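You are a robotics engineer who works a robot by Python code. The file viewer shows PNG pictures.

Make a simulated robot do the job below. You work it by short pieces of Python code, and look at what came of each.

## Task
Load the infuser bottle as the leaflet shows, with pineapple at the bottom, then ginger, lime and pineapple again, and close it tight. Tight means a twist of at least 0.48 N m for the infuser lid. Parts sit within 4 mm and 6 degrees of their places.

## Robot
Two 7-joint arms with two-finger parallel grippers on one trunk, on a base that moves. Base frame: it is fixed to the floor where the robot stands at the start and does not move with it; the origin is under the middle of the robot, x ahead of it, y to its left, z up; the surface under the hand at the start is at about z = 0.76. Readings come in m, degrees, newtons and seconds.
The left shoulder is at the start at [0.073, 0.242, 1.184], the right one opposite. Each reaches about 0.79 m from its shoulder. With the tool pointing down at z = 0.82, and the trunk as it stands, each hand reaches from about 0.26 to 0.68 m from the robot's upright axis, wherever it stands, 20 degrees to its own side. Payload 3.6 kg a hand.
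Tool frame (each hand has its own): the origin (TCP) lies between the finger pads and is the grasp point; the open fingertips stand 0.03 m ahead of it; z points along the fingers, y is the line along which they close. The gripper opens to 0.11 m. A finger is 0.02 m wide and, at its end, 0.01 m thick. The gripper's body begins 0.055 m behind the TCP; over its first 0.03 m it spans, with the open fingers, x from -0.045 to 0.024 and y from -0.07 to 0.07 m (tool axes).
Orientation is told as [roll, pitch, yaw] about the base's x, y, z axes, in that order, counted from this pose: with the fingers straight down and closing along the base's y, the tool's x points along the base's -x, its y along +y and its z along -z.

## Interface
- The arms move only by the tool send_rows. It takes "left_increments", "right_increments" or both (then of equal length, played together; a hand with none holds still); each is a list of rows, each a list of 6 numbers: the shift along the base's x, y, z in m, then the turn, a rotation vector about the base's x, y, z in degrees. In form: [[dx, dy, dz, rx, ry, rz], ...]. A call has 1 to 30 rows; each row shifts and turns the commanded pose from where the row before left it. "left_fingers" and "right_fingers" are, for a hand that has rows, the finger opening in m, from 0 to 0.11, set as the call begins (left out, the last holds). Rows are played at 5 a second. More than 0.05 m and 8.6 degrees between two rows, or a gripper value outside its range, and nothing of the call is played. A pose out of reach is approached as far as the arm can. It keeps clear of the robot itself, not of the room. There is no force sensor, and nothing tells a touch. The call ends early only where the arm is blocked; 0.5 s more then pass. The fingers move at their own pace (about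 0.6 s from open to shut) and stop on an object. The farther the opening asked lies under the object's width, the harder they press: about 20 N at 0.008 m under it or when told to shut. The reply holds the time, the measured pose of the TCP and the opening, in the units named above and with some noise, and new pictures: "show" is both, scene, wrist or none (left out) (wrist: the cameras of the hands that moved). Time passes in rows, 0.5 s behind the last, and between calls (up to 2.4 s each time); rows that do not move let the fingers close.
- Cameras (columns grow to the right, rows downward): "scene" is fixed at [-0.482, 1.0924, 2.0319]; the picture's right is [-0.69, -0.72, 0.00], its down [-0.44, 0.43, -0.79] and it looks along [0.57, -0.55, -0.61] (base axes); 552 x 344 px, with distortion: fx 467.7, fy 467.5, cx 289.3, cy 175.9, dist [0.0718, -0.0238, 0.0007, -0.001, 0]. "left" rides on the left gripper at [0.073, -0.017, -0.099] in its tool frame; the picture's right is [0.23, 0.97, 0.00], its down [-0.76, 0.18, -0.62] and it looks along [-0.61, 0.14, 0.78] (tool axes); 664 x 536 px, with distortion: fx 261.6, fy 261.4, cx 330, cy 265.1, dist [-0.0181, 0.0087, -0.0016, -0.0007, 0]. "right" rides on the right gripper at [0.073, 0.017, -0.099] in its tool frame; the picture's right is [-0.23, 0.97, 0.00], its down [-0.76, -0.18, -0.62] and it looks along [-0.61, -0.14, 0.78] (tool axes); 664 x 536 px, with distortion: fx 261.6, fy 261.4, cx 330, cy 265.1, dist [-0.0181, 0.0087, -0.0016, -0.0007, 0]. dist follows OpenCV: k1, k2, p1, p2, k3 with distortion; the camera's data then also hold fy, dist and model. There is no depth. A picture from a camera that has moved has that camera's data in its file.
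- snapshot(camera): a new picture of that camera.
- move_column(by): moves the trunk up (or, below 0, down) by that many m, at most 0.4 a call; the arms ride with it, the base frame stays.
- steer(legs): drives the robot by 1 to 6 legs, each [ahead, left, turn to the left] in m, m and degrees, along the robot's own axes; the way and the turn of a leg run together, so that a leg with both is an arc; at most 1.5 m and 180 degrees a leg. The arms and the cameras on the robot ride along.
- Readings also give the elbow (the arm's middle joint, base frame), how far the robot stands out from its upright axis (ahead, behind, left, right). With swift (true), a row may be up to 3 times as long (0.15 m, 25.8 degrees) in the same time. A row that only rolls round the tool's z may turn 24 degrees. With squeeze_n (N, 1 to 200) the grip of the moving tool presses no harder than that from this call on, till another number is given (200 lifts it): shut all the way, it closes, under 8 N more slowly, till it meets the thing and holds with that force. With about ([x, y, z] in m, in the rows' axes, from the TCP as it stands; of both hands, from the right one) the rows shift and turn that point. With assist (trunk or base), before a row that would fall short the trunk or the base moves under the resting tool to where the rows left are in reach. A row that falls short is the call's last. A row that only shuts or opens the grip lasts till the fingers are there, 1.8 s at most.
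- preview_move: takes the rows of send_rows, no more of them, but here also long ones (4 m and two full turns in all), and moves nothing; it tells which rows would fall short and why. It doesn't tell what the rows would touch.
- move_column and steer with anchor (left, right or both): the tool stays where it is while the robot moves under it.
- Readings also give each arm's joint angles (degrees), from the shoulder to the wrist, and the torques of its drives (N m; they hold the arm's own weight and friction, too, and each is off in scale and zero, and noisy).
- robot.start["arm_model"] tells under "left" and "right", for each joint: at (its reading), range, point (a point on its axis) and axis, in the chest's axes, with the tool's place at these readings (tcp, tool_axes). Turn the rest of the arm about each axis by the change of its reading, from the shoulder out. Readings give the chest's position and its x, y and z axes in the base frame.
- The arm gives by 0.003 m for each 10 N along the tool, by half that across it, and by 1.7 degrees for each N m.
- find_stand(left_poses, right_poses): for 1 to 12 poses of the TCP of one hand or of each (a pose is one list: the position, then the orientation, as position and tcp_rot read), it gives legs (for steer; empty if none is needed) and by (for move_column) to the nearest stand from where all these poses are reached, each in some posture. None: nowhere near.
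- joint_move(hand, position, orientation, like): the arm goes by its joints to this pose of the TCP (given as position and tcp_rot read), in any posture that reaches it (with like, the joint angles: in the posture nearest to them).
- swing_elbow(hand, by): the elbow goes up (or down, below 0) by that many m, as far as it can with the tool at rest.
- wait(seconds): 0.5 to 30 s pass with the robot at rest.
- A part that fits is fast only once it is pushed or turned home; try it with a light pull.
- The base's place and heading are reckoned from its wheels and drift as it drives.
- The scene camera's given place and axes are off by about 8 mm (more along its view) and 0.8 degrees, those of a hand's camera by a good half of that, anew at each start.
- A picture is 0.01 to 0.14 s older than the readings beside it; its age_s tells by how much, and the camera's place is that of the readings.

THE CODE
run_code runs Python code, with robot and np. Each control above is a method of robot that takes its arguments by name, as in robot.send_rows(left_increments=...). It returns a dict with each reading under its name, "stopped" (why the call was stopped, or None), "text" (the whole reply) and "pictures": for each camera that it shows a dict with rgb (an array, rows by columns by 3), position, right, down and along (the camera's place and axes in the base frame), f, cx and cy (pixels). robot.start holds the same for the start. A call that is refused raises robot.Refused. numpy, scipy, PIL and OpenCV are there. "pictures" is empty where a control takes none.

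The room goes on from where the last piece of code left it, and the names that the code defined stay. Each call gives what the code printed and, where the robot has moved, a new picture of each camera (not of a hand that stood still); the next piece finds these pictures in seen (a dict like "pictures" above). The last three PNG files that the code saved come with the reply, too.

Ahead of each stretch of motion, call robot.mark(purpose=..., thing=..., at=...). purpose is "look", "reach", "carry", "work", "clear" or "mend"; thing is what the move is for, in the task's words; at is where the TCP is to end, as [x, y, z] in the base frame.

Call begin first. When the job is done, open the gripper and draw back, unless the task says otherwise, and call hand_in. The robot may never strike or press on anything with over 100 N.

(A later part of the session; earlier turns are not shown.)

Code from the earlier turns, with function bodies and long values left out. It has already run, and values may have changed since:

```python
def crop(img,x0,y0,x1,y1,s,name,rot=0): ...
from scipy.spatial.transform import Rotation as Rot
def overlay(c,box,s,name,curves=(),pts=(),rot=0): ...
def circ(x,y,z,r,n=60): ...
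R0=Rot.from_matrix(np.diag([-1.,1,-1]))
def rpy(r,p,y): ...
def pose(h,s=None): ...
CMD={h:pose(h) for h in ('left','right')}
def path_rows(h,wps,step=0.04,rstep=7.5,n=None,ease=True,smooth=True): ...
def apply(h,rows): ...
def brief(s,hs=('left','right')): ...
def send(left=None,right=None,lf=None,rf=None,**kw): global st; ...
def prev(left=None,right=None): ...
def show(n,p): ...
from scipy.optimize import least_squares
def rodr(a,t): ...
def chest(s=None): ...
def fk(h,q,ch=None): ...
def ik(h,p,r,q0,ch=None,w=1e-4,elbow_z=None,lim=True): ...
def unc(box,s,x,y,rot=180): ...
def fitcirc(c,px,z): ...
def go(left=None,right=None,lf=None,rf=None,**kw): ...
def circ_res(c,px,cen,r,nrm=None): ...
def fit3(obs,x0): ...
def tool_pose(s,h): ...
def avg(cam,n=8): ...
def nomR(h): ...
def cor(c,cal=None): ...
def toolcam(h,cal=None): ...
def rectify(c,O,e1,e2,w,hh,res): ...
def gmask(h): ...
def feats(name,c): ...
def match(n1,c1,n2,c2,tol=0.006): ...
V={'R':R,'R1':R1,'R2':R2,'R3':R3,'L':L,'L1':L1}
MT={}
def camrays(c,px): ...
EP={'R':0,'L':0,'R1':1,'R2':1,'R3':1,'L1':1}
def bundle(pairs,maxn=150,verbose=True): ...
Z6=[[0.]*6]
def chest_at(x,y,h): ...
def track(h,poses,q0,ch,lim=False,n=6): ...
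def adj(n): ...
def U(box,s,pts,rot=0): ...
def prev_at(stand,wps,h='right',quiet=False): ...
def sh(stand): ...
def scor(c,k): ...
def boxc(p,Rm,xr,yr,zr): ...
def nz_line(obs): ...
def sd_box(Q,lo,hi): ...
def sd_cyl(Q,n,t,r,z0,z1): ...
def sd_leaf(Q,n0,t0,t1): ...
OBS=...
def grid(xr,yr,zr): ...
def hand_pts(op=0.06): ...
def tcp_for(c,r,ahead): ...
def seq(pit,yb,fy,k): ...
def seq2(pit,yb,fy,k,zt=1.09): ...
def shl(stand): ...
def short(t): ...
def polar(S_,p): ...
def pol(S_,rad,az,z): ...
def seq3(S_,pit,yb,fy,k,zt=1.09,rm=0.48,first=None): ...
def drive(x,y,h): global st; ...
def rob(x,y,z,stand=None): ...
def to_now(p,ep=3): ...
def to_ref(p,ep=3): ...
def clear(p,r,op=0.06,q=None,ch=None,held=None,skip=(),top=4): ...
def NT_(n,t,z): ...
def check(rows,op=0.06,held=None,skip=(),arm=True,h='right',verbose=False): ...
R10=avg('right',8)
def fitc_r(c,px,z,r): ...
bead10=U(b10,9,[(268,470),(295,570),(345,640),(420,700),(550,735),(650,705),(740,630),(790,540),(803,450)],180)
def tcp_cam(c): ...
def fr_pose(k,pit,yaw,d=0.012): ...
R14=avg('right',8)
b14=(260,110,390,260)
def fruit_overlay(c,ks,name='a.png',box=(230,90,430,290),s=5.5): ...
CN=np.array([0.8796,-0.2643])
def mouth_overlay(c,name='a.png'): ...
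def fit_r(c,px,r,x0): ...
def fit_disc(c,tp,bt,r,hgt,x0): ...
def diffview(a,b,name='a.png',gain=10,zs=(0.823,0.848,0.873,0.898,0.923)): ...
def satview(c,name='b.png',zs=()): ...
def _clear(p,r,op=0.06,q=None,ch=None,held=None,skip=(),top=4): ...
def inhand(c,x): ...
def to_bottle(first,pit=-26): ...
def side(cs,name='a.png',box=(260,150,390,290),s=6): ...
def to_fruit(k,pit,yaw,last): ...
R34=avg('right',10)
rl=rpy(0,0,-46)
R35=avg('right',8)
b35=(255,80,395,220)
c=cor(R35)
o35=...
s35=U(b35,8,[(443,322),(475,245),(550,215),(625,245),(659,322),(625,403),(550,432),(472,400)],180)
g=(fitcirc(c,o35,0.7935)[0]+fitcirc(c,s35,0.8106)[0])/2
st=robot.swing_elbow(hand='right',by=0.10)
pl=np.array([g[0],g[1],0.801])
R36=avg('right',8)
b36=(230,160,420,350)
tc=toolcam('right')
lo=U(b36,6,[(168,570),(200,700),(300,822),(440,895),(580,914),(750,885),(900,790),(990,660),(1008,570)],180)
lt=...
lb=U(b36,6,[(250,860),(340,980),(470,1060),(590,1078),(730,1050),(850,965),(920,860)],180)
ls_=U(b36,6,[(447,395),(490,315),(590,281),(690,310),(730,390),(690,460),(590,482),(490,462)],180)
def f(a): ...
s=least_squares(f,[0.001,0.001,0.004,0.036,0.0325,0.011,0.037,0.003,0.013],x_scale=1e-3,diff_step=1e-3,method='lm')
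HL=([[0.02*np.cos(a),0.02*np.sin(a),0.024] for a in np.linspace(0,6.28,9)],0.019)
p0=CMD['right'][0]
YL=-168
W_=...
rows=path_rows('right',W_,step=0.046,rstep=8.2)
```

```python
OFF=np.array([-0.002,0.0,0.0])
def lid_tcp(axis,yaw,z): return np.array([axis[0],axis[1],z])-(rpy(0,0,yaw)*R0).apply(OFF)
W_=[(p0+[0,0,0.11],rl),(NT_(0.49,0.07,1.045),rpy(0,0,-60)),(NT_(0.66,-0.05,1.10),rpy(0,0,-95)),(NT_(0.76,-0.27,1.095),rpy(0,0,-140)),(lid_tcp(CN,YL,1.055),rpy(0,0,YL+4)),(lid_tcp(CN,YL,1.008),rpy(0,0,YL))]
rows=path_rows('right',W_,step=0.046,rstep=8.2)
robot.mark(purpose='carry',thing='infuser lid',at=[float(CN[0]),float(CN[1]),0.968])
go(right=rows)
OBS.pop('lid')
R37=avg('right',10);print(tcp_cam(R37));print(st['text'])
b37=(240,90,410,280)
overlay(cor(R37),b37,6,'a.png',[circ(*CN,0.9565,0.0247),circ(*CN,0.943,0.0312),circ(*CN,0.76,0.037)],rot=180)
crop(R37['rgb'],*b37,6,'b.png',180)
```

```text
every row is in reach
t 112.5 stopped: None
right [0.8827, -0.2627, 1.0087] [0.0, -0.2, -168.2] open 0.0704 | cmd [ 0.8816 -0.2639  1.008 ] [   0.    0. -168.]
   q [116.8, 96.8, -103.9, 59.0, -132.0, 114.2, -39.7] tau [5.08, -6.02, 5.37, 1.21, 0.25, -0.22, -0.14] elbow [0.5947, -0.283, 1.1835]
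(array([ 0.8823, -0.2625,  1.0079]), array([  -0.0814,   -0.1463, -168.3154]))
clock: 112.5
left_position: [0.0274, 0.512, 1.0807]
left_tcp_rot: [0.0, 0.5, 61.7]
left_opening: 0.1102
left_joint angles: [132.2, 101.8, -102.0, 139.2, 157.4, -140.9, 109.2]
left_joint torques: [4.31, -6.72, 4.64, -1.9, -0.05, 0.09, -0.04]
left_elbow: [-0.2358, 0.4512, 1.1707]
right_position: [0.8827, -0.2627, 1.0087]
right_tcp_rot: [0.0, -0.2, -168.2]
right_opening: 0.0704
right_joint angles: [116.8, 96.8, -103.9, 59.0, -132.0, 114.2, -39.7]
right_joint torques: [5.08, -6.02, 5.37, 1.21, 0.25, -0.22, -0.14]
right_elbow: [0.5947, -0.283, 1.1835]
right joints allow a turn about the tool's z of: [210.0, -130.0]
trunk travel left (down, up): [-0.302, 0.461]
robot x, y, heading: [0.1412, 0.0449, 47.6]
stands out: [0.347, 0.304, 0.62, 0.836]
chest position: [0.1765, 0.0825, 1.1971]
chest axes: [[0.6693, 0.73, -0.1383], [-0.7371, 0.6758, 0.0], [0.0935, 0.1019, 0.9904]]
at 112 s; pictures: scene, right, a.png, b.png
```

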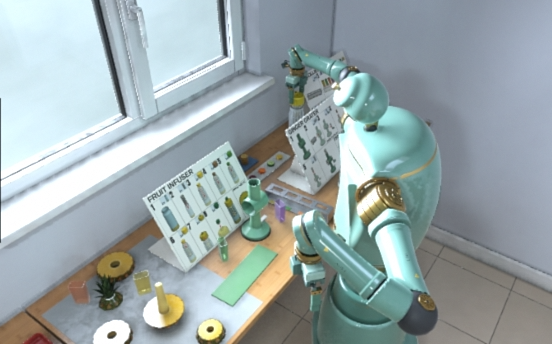

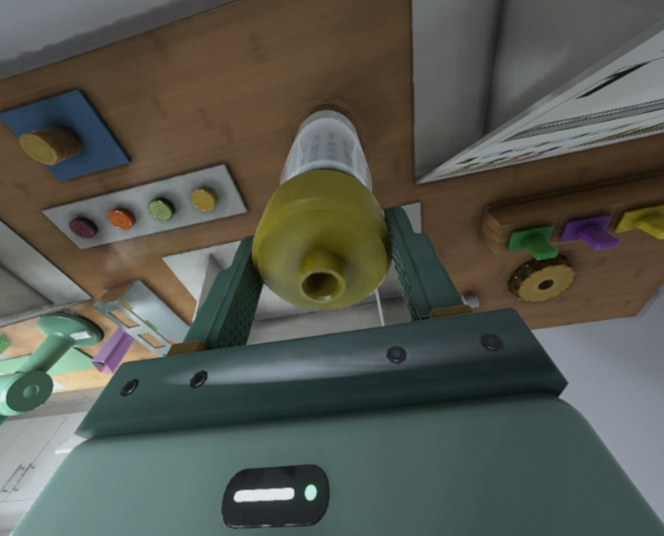

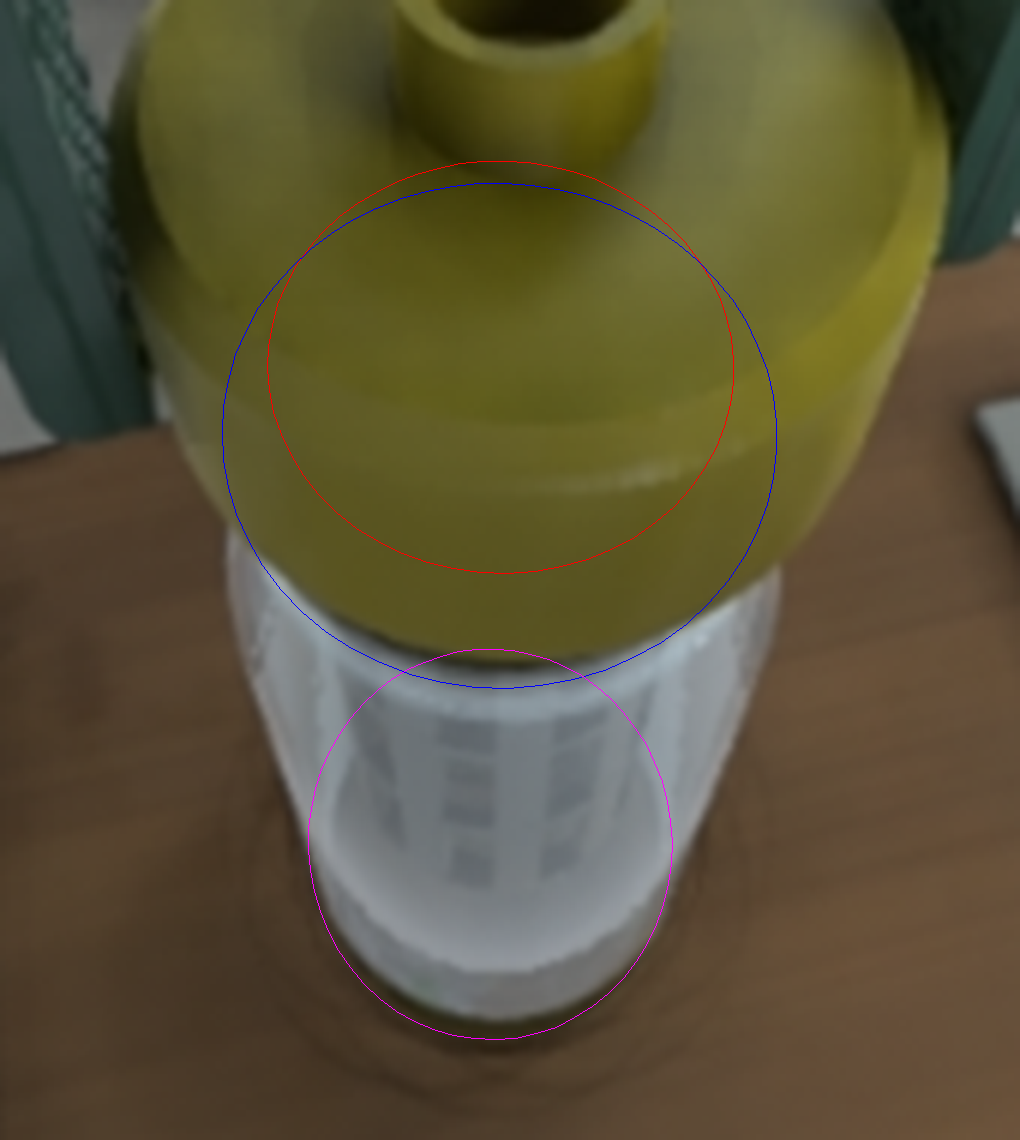

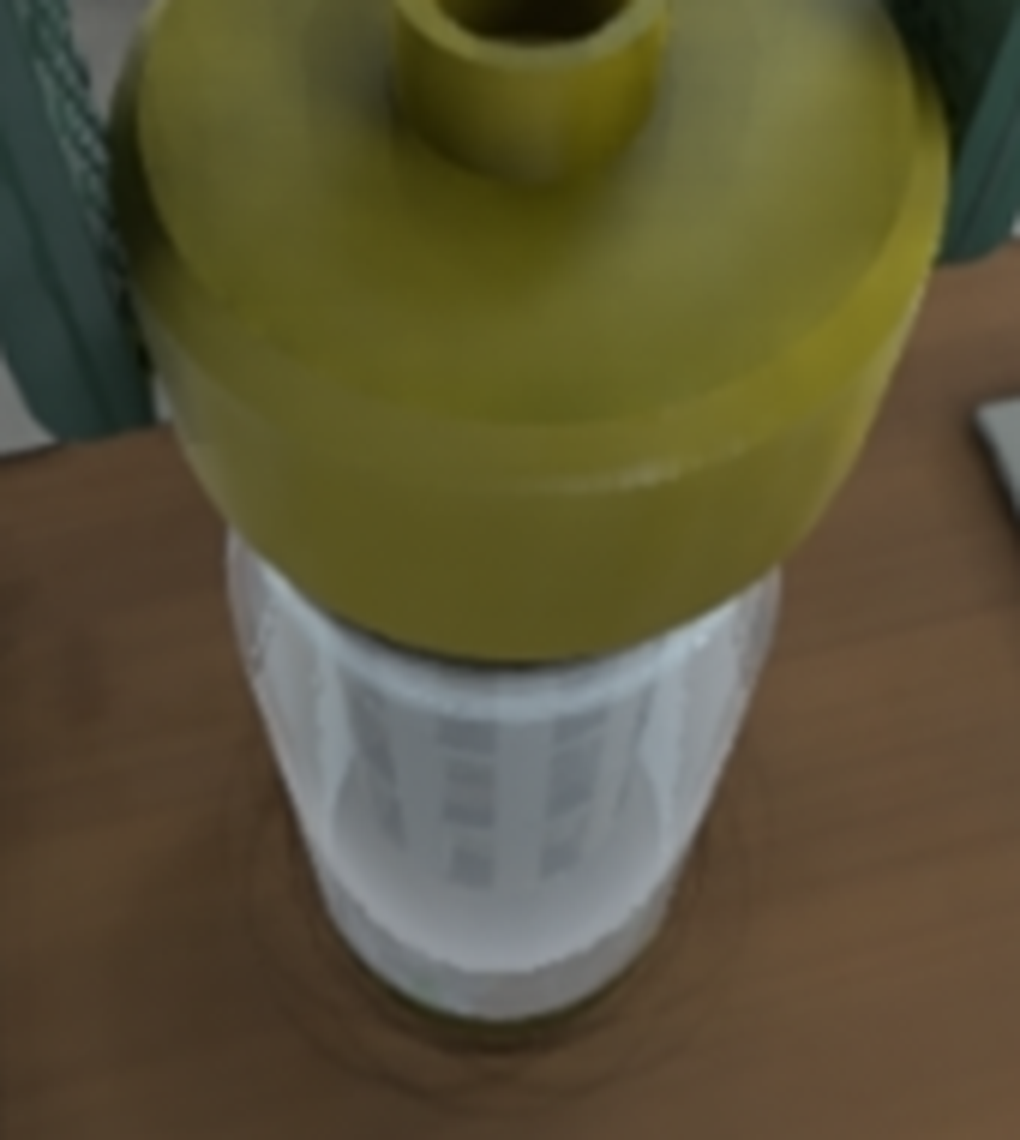

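```python
c=cor(R37)
bead=U(b37,6,[(265,572),(330,650),(420,697),(500,712),(600,698),(690,650),(745,600)],180)
base=U(b37,6,[(350,965),(420,1020),(495,1040),(570,1022),(640,965)],180)
lb37=U(b37,6,[(180,440),(240,540),(330,615),(420,648),(510,659),(620,648),(720,605),(800,540),(860,440)],180)
print('bead',fitc_r(c,bead,0.930,0.0313),fitcirc(c,bead,0.930),'base',fitc_r(c,base,0.76,0.037))
bead14=U(b14,8,[(225,640),(280,760),(380,835),(540,885),(680,855),(790,770),(860,670)],180)
print('bead from R14',fitc_r(cor(R14),bead14,0.930,0.0313),'R10',fitc_r(cor(R10),bead10,0.930,0.0313))
print('lid bottom',fitcirc(c,lb37,1.008-0.0414),fitc_r(c,lb37,1.008-0.0414,0.0352))
V['R37']=R37;EP['R37']=3;V['R34']=R34;EP['R34']=3
for a,b in [('R37','R34'),('R37','R14'),('R37','R10'),('R10','R14'),('R34','R14'),('R34','R3'),('R10','R9'),('R37','R2'),('R15','R16')]:
    MT[a,b]=[m for m in match(a,V[a],b,V[b],tol=0.006) if np.linalg.norm(m[2][:2]-CN)>0.06]; print(a,b,len(MT[a,b]),end='; ')
```

```text
bead (array([ 0.8782, -0.2629]), np.float64(0.0009551595209306499)) (array([ 0.8755, -0.2628,  0.0336]), np.float64(0.0002767066319297948)) base (array([ 0.8796, -0.2635]), np.float64(0.00033204812315906773))
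bead from R14 (array([ 0.8798, -0.2652]), np.float64(0.0006827538917613118)) R10 (array([ 0.8805, -0.2656]), np.float64(0.0006244242913010095))
lid bottom (array([ 0.8806, -0.2629,  0.0355]), np.float64(0.00028142534875723324)) (array([ 0.881 , -0.2629]), np.float64(0.00031431447996464745))
R37 R34 69; R37 R14 55; R37 R10 40; R10 R14 170; R34 R14 205; R34 R3 93; R10 R9 0; R37 R2 44; R15 R16 310;
at 112 s; pictures: none, as the robot has not moved
```

```python
go(right=[[-0.0015,-0.0005,-0.008,0,0,0],[0,0,-0.010,0,0,0],[0,0,-0.008,0,0,0],[0,0,-0.006,0,0,0]])
R38=avg('right',8);print(tcp_cam(R38))
side([R37,R38],box=(240,90,410,320),s=4.5)
```

```text
every row is in reach
t 113.7 stopped: None
right [0.8808, -0.2636, 0.9746] [-0.1, -0.4, -168.2] open 0.0704 | cmd [ 0.8801 -0.2644  0.976 ] [   0.    0. -168.]
   q [116.1, 97.8, -107.8, 59.9, -126.6, 108.1, -36.4] tau [5.72, -6.61, 5.77, 1.3, 0.14, -0.14, -0.04] elbow [0.594, -0.2864, 1.1748]
(array([ 0.8805, -0.2644,  0.975 ]), array([  -0.0077,   -0.3691, -168.2283]))
at 114 s; pictures: scene, right, a.png
```

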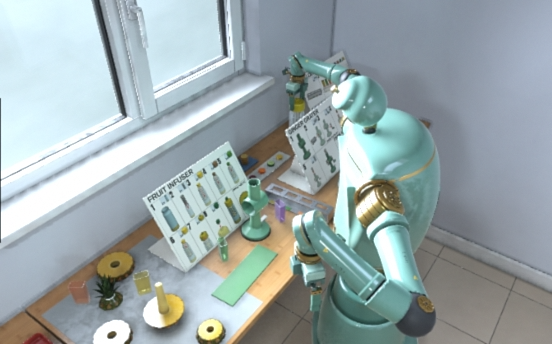

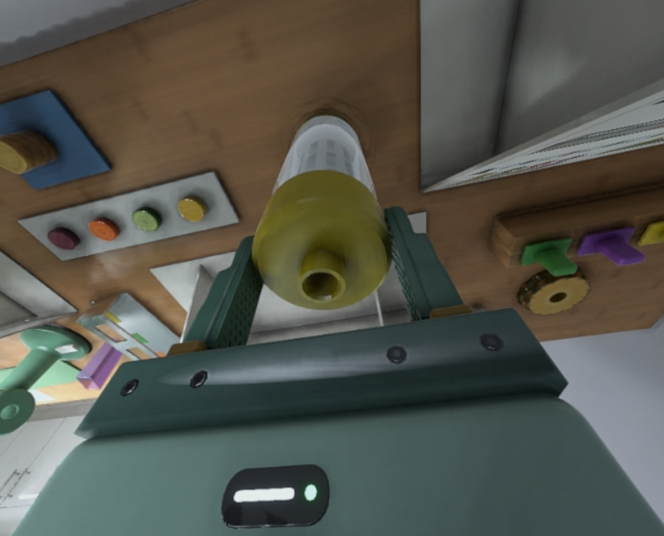

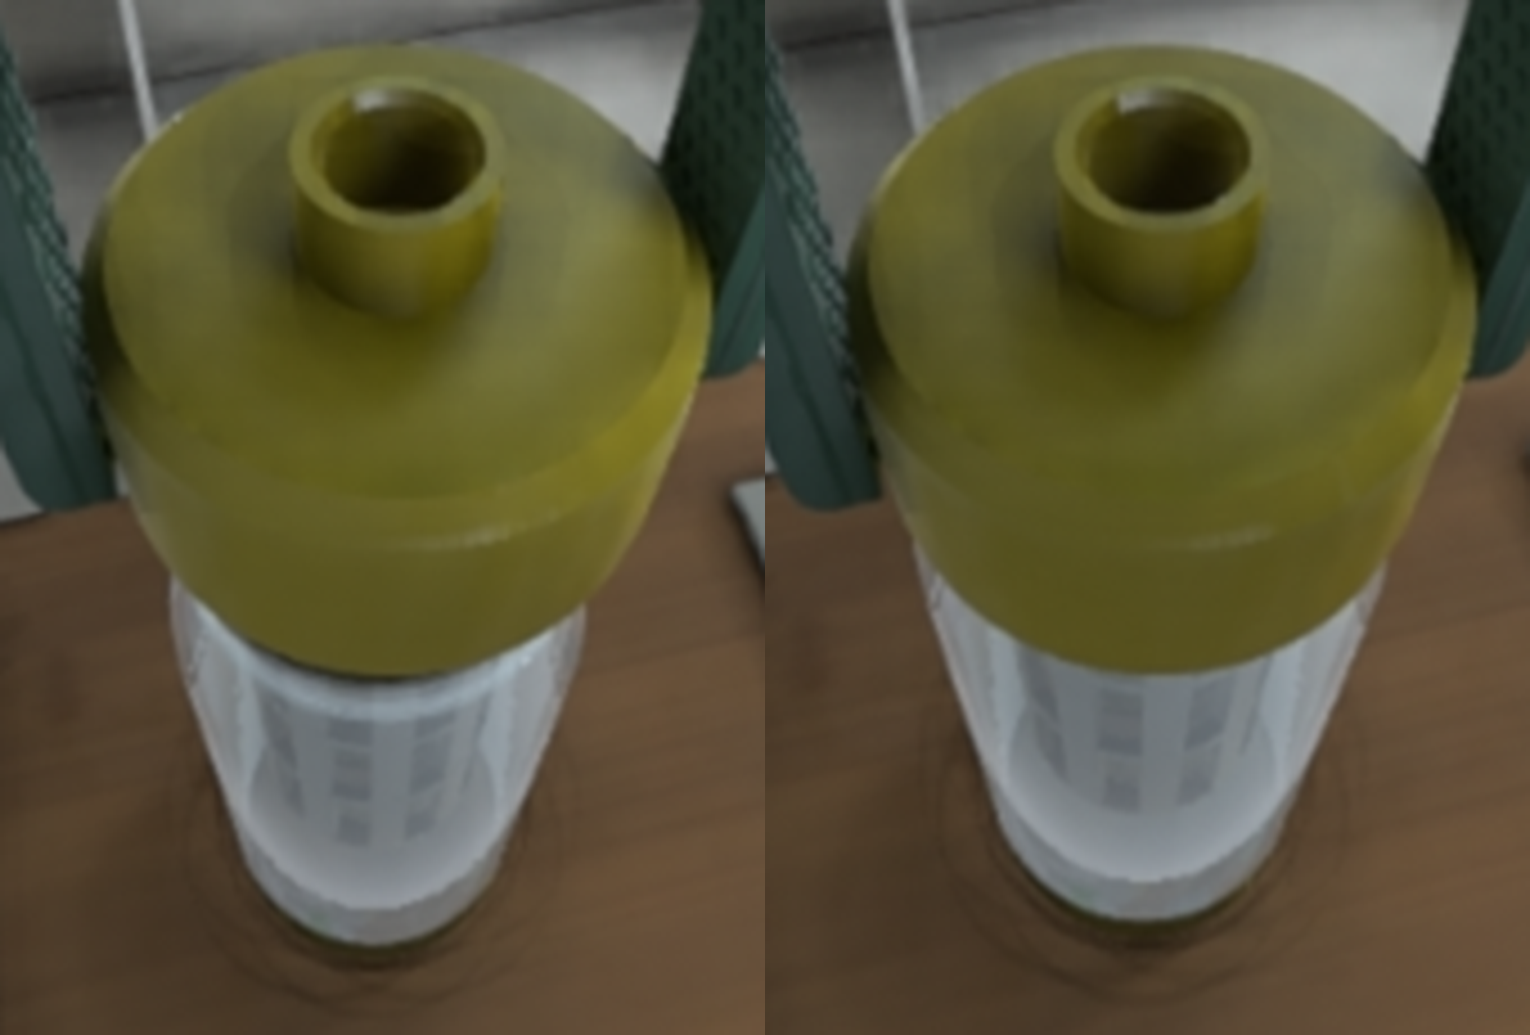

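```python
go(right=[[0,0,-0.005,0,0,0],[0,0,-0.004,0,0,0]])
R39=avg('right',4);print(tcp_cam(R39))
side([R38,R39],box=(240,90,410,320),s=4.5)
```

```text
every row is in reach
t 114.4 stopped: None
right [0.8802, -0.2624, 0.9754] [0.3, -0.3, -168.2] open 0.0704 | cmd [ 0.8801 -0.2644  0.967 ] [   0.    0. -168.]
   q [115.8, 97.4, -108.2, 59.6, -125.8, 107.2, -35.9] tau [1.48, -4.28, 1.16, 1.83, 1.13, 0.12, -0.13] elbow [0.5948, -0.2833, 1.1728]
(array([ 0.8799, -0.2634,  0.975 ]), array([   0.2871,   -0.171 , -168.2925]))
at 114 s; pictures: scene, a.png
```

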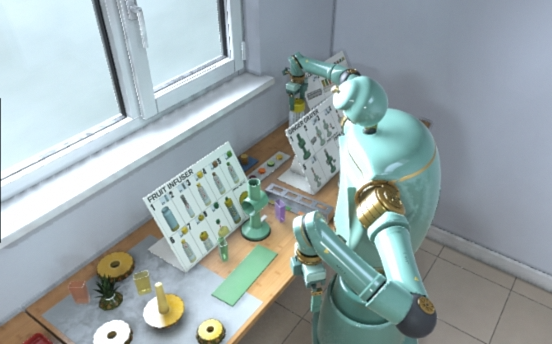

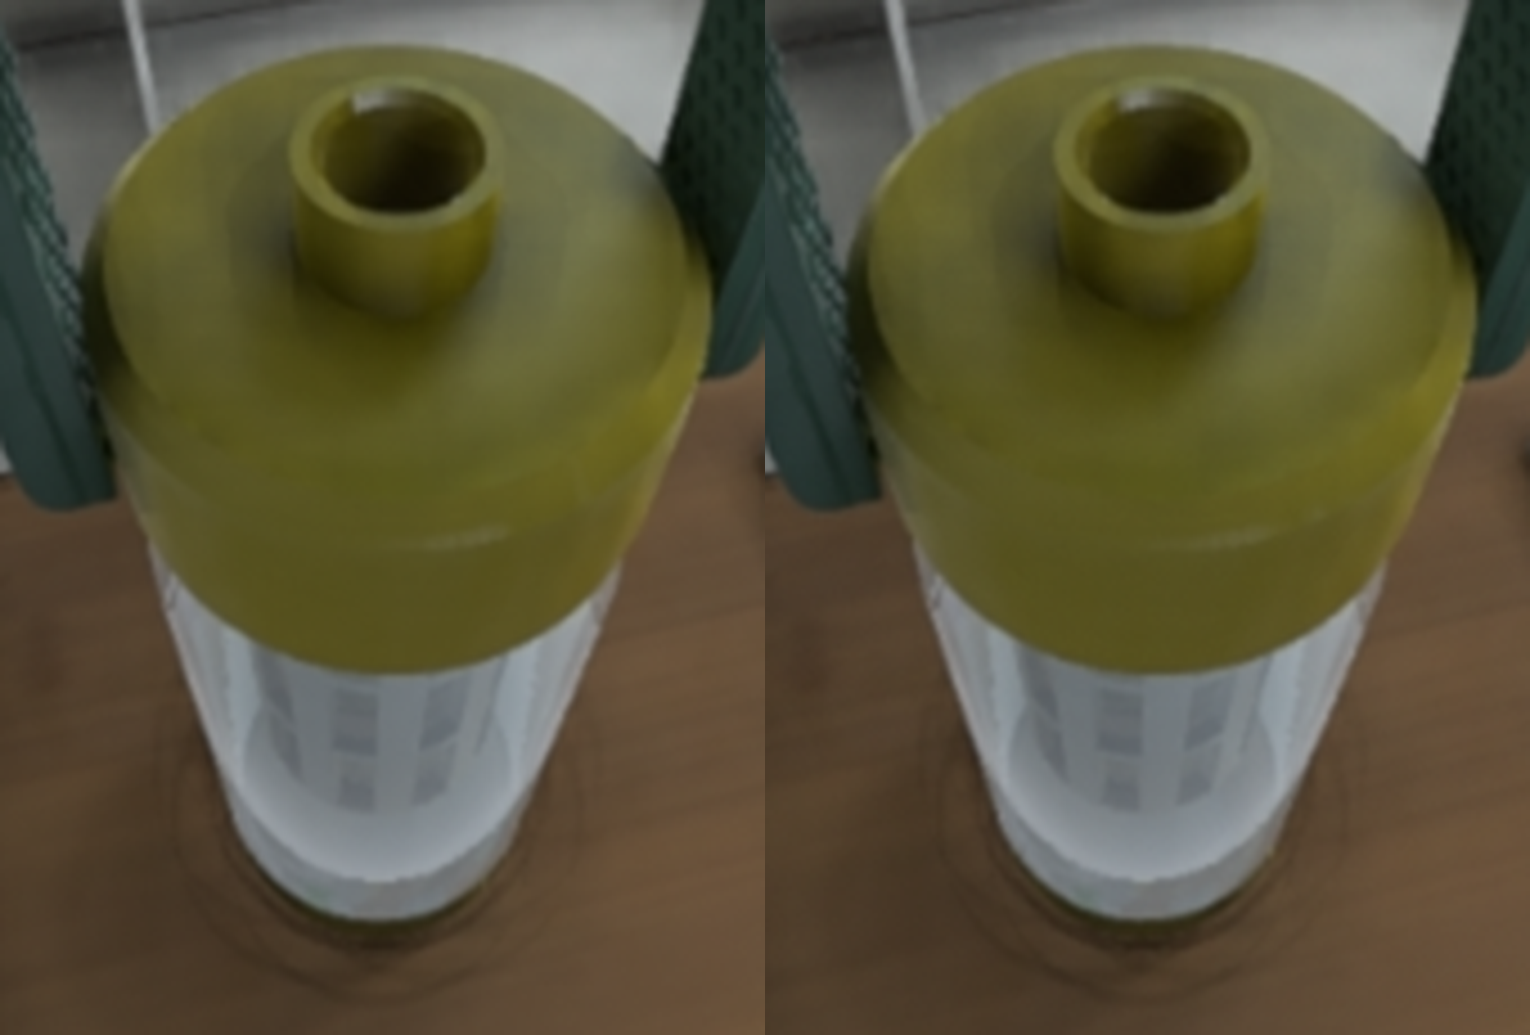

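```python
def yaw_cmd(): return CMD['right'][1].as_euler('xyz',degrees=True)[2]
def screw_rows(deg,dz,step=8.5,off=None,dz_first=0.0):
    off=OFF if off is None else off
    p,r=CMD['right']; ax=p+(r*R0).apply(off); n=int(np.ceil(abs(deg)/step)); rows=[]
    for i in range(n):
        r2=Rot.from_euler('z',deg/n,degrees=True)*r; ax=ax+[0,0,dz/n+(dz_first if i==0 else 0)]; p2=ax-(r2*R0).apply(off)
        rows.append([float(v) for v in np.r_[p2-p,0,0,deg/n]]); p,r=p2,r2
    return rows
robot.mark(purpose='work',thing='infuser lid',at=[0.88,-0.264,0.968])
go(right=screw_rows(-68,-0.0005,dz_first=0.005))
R40=avg('right',4);print(tcp_cam(R40))
side([R39,R40],box=(240,90,410,320),s=4.5)
```

```text
every row is in reach
t 116.3 stopped: None
right [0.8794, -0.2626, 0.9755] [-0.3, 0.1, 124.3] open 0.0704 | cmd [ 0.8792 -0.2665  0.9715] [  0.   0. 124.]
   q [113.7, 98.5, -104.8, 60.9, -126.3, 107.7, 31.4] tau [2.92, -3.01, 3.93, 1.07, 0.17, -0.03, -0.02] elbow [0.5891, -0.2872, 1.1719]
(array([ 0.8797, -0.2659,  0.9741]), array([ -0.327 ,   0.0994, 124.4136]))
at 116 s; pictures: scene, right, a.png
```

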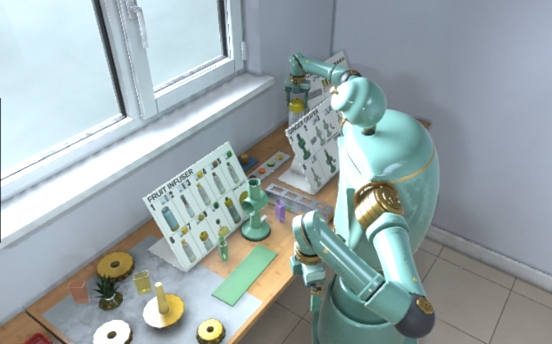

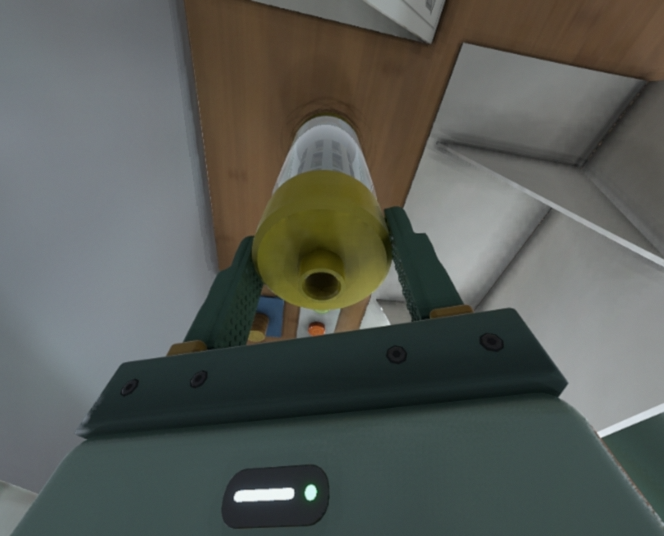

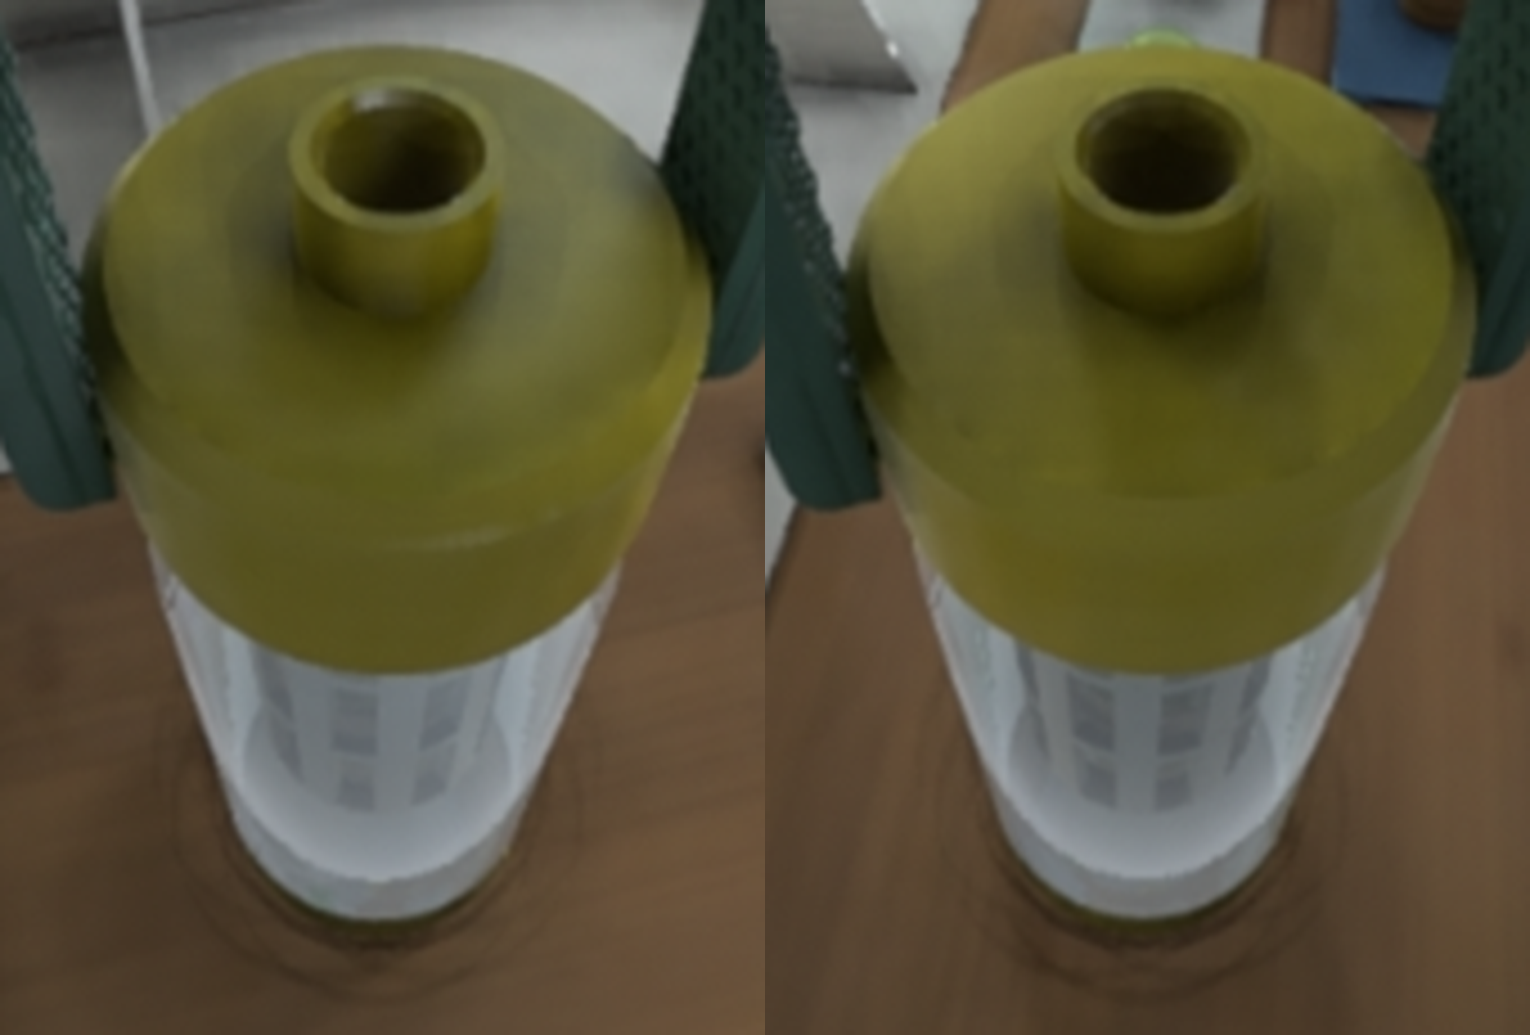

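```python
go(right=screw_rows(-127.5,-0.0015))
R41=avg('right',4);print(tcp_cam(R41))
side([R39,R41],box=(240,90,410,320),s=4.5)
```

```text
every row is in reach
t 119.6 stopped: None
right [0.8762, -0.2636, 0.973] [-0.4, 0.0, -3.4] open 0.0704 | cmd [ 0.8761 -0.2647  0.97  ] [ 0.   0.  -3.5]
   q [114.0, 99.2, -103.7, 62.3, -128.3, 109.5, 159.0] tau [3.38, -4.5, 3.97, 1.78, 0.88, 0.34, -0.03] elbow [0.5882, -0.2896, 1.1634]
(array([ 0.8751, -0.2628,  0.9717]), array([-0.3955, -0.0554, -3.3373]))
at 120 s; pictures: scene, right, a.png
```

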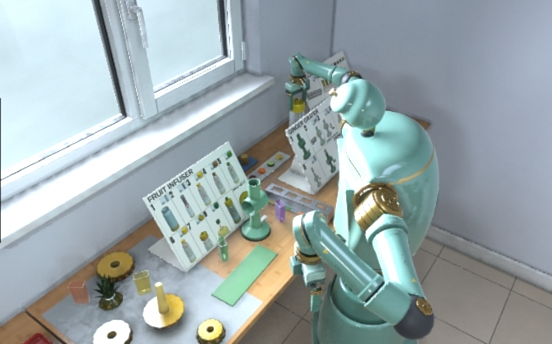

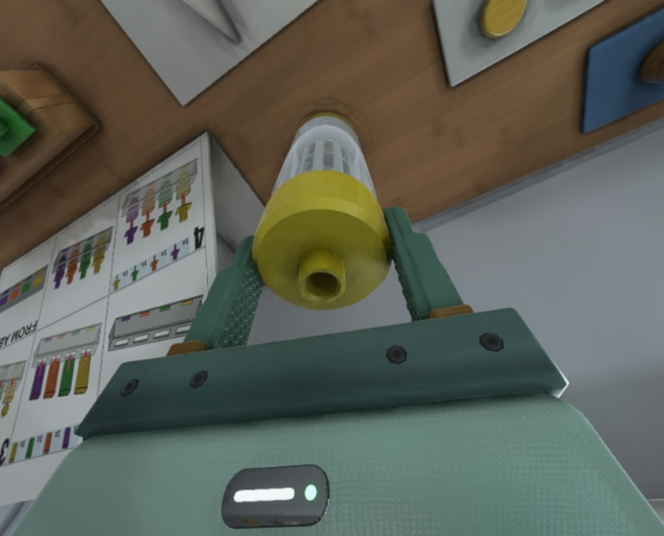

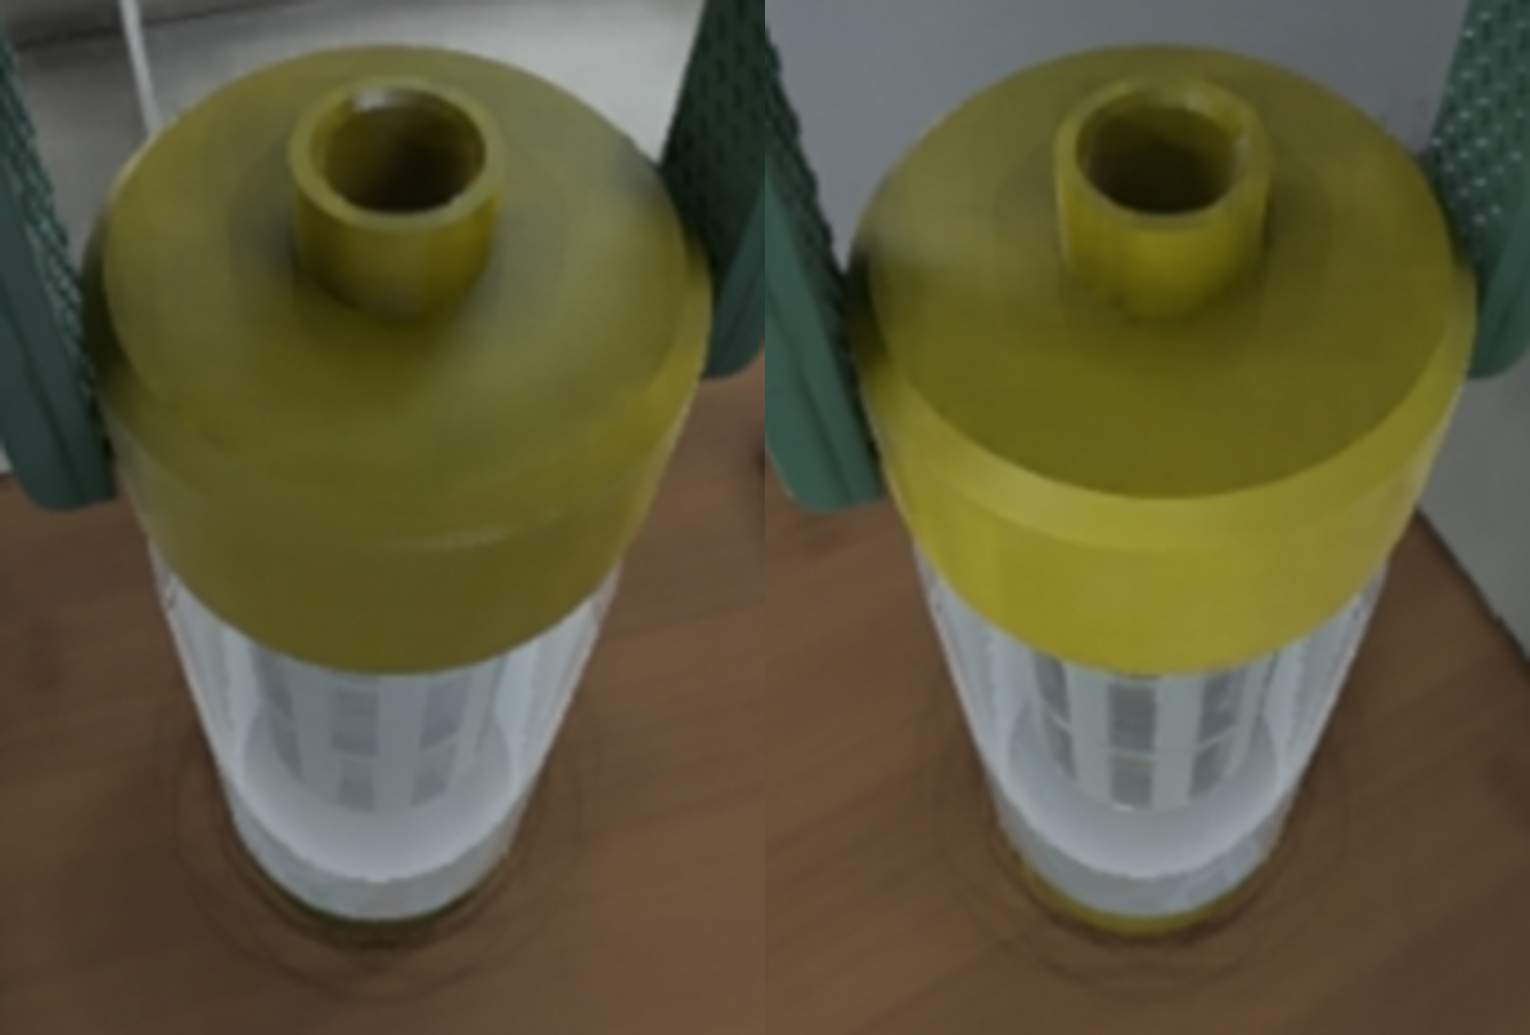

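```python
AX=np.array([0.8781,-0.2644])
p=CMD['right'][0]
rows=Z6+[[float(AX[0]-p[0]),float(AX[1]-p[1]),0.001,0,0,8.0]]+[[0,0,0,0,0,a] for a in (20,24,24,24,24,24,24,14,6)]
go(right=rows,rf=0.092)
R42=avg('right',4);print(tcp_cam(R42))
side([R39,R42],box=(220,90,430,320),s=3.7)
```

```text
every row is in reach
t 122.5 stopped: None
right [0.8784, -0.2621, 0.9704] [0.1, -0.2, -171.4] open 0.0921 | cmd [ 0.8781 -0.2644  0.971 ] [   0.     0.  -171.5]
   q [94.4, 98.8, -89.5, 62.3, -120.9, 105.2, -30.9] tau [5.05, 1.45, 5.52, 0.2, 0.26, -0.25, -0.04] elbow [0.5933, -0.2854, 1.1763]
(array([ 0.8783, -0.2626,  0.9701]), array([   0.1832,   -0.1808, -171.384 ]))
at 122 s; pictures: scene, right, a.png
```

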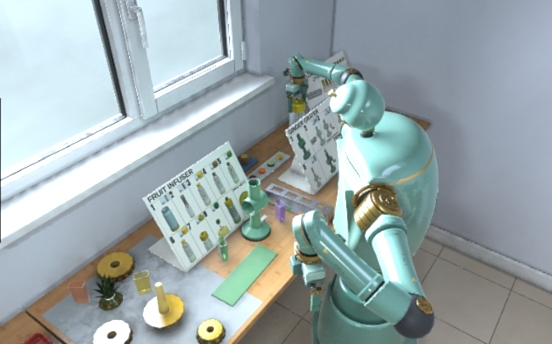

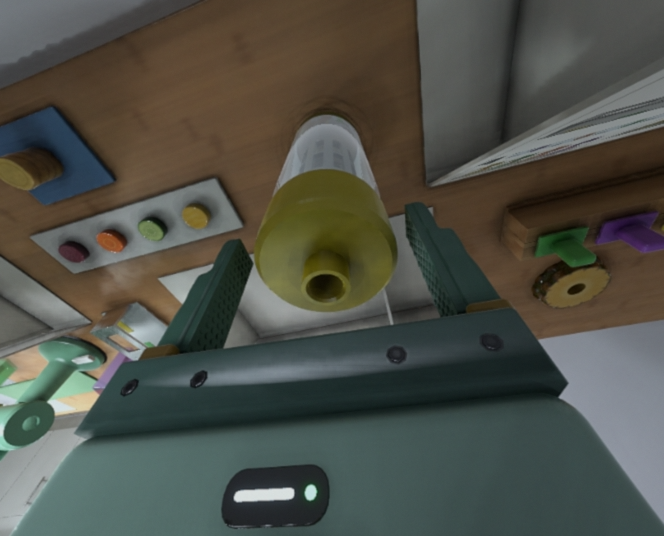

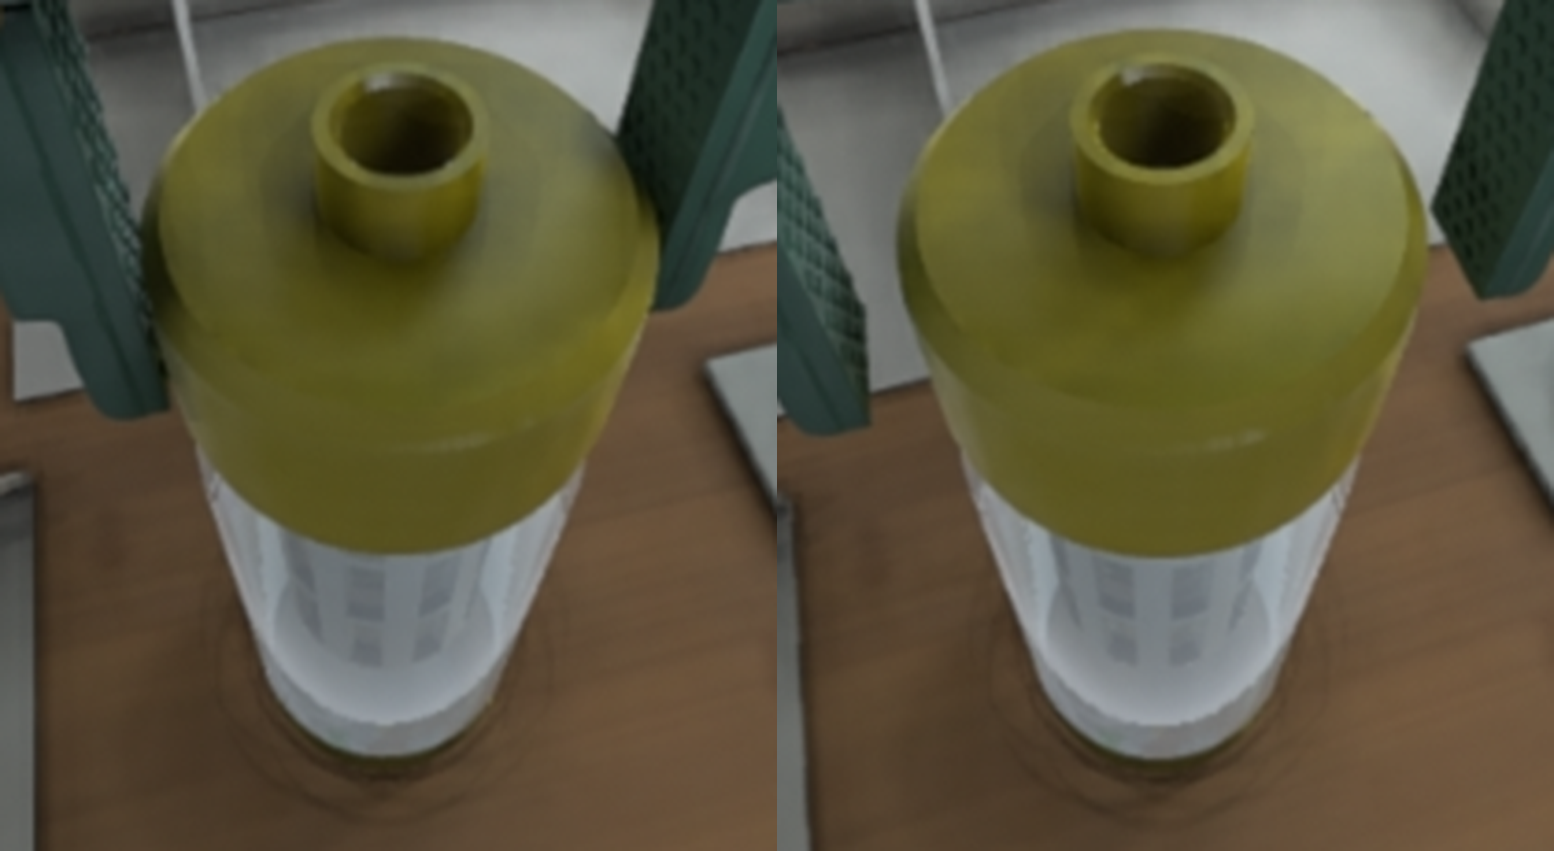

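```python
go(right=[[0.0002,-0.0014,0,0,0,0]]+Z6,rf=0.0)
OFF=np.zeros(3); total=195.5; LOG=[]
def twist(deg):
    global total
    rows=screw_rows(-deg,-0.0045*deg/360)
    s=robot.send_rows(right_increments=rows); apply('right',rows); globals()['st']=s; total+=deg
    lag=((s['right_tcp_rot'][2]-yaw_cmd()+180)%360)-180; t7=s['right_joint torques'][6]
    LOG.append((total,lag,t7)); print(f"total {total:.0f} lag {lag:.2f} t7 {t7:.2f} q7 {s['right_joint angles'][6]} pos {s['right_position']} cmdz {CMD['right'][0][2]:.4f} open {s['right_opening']} tau {s['right_joint torques']} {s['stopped']}")
    return lag,t7
lag,t7=twist(51)
while t7<0.15 and lag<0.7 and st['right_joint angles'][6]<135 and not st['stopped']:
    lag,t7=twist(25.5)
```

```text
every row is in reach
t 124.1 stopped: None
right [0.8789, -0.263, 0.9699] [-0.2, -0.1, -171.7] open 0.0695 | cmd [ 0.8783 -0.2658  0.971 ] [   0.     0.  -171.5]
   q [94.4, 98.6, -89.6, 61.5, -120.4, 104.9, -31.1] tau [4.23, 0.56, 5.85, 0.69, 0.3, -0.16, -0.07] elbow [0.5903, -0.2843, 1.176]
total 246 lag -0.10 t7 -0.06 q7 19.2 pos [0.8792, -0.2626, 0.9698] cmdz 0.9704 open 0.0695 tau [3.85, 0.37, 4.63, -0.27, -0.28, -0.38, -0.06] None
total 272 lag -0.50 t7 -0.07 q7 45.6 pos [0.8784, -0.2645, 0.969] cmdz 0.9700 open 0.0695 tau [3.52, -0.05, 4.61, 0.52, 0.3, 0.08, -0.07] None
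total 298 lag -0.30 t7 0.00 q7 70.7 pos [0.8792, -0.2641, 0.9693] cmdz 0.9697 open 0.0695 tau [3.45, 0.66, 4.73, 0.64, 0.18, 0.01, 0.0] None
total 323 lag -0.30 t7 0.00 q7 96.5 pos [0.8792, -0.2639, 0.969] cmdz 0.9694 open 0.0695 tau [3.74, 0.93, 4.75, 0.53, 0.08, 0.0, 0.0] None
total 348 lag -0.40 t7 -0.09 q7 121.6 pos [0.8794, -0.2637, 0.9688] cmdz 0.9691 open 0.0695 tau [3.9, 0.63, 4.45, 0.2, 0.25, -0.06, -0.09] None
total 374 lag 0.00 t7 -0.01 q7 146.6 pos [0.8806, -0.2641, 0.9679] cmdz 0.9688 open 0.0695 tau [3.63, 0.42, 4.9, 0.57, 0.22, -0.15, -0.01] None
at 131 s; pictures: scene, right
```

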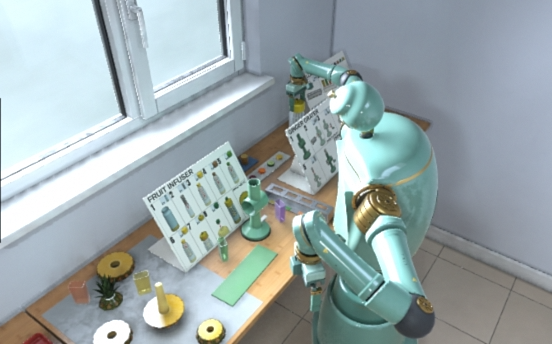

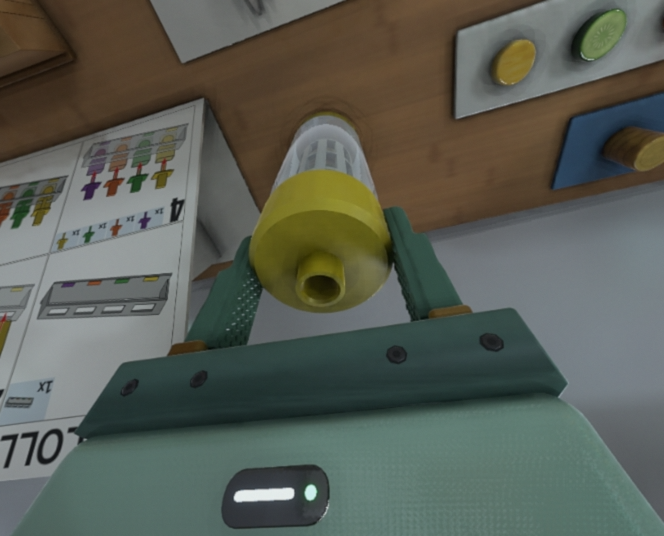

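```python
lag,t7=twist(19.5)
R43=avg('right',4);side([R41,R43],box=(220,90,430,320),s=3.7)
```

```text
total 394 lag -0.20 t7 -0.09 q7 166.1 pos [0.8793, -0.2643, 0.9694] cmdz 0.9685 open 0.0695 tau [3.78, 0.21, 4.96, 0.55, 0.13, -0.12, -0.09] None
at 132 s; pictures: scene, right, a.png
```

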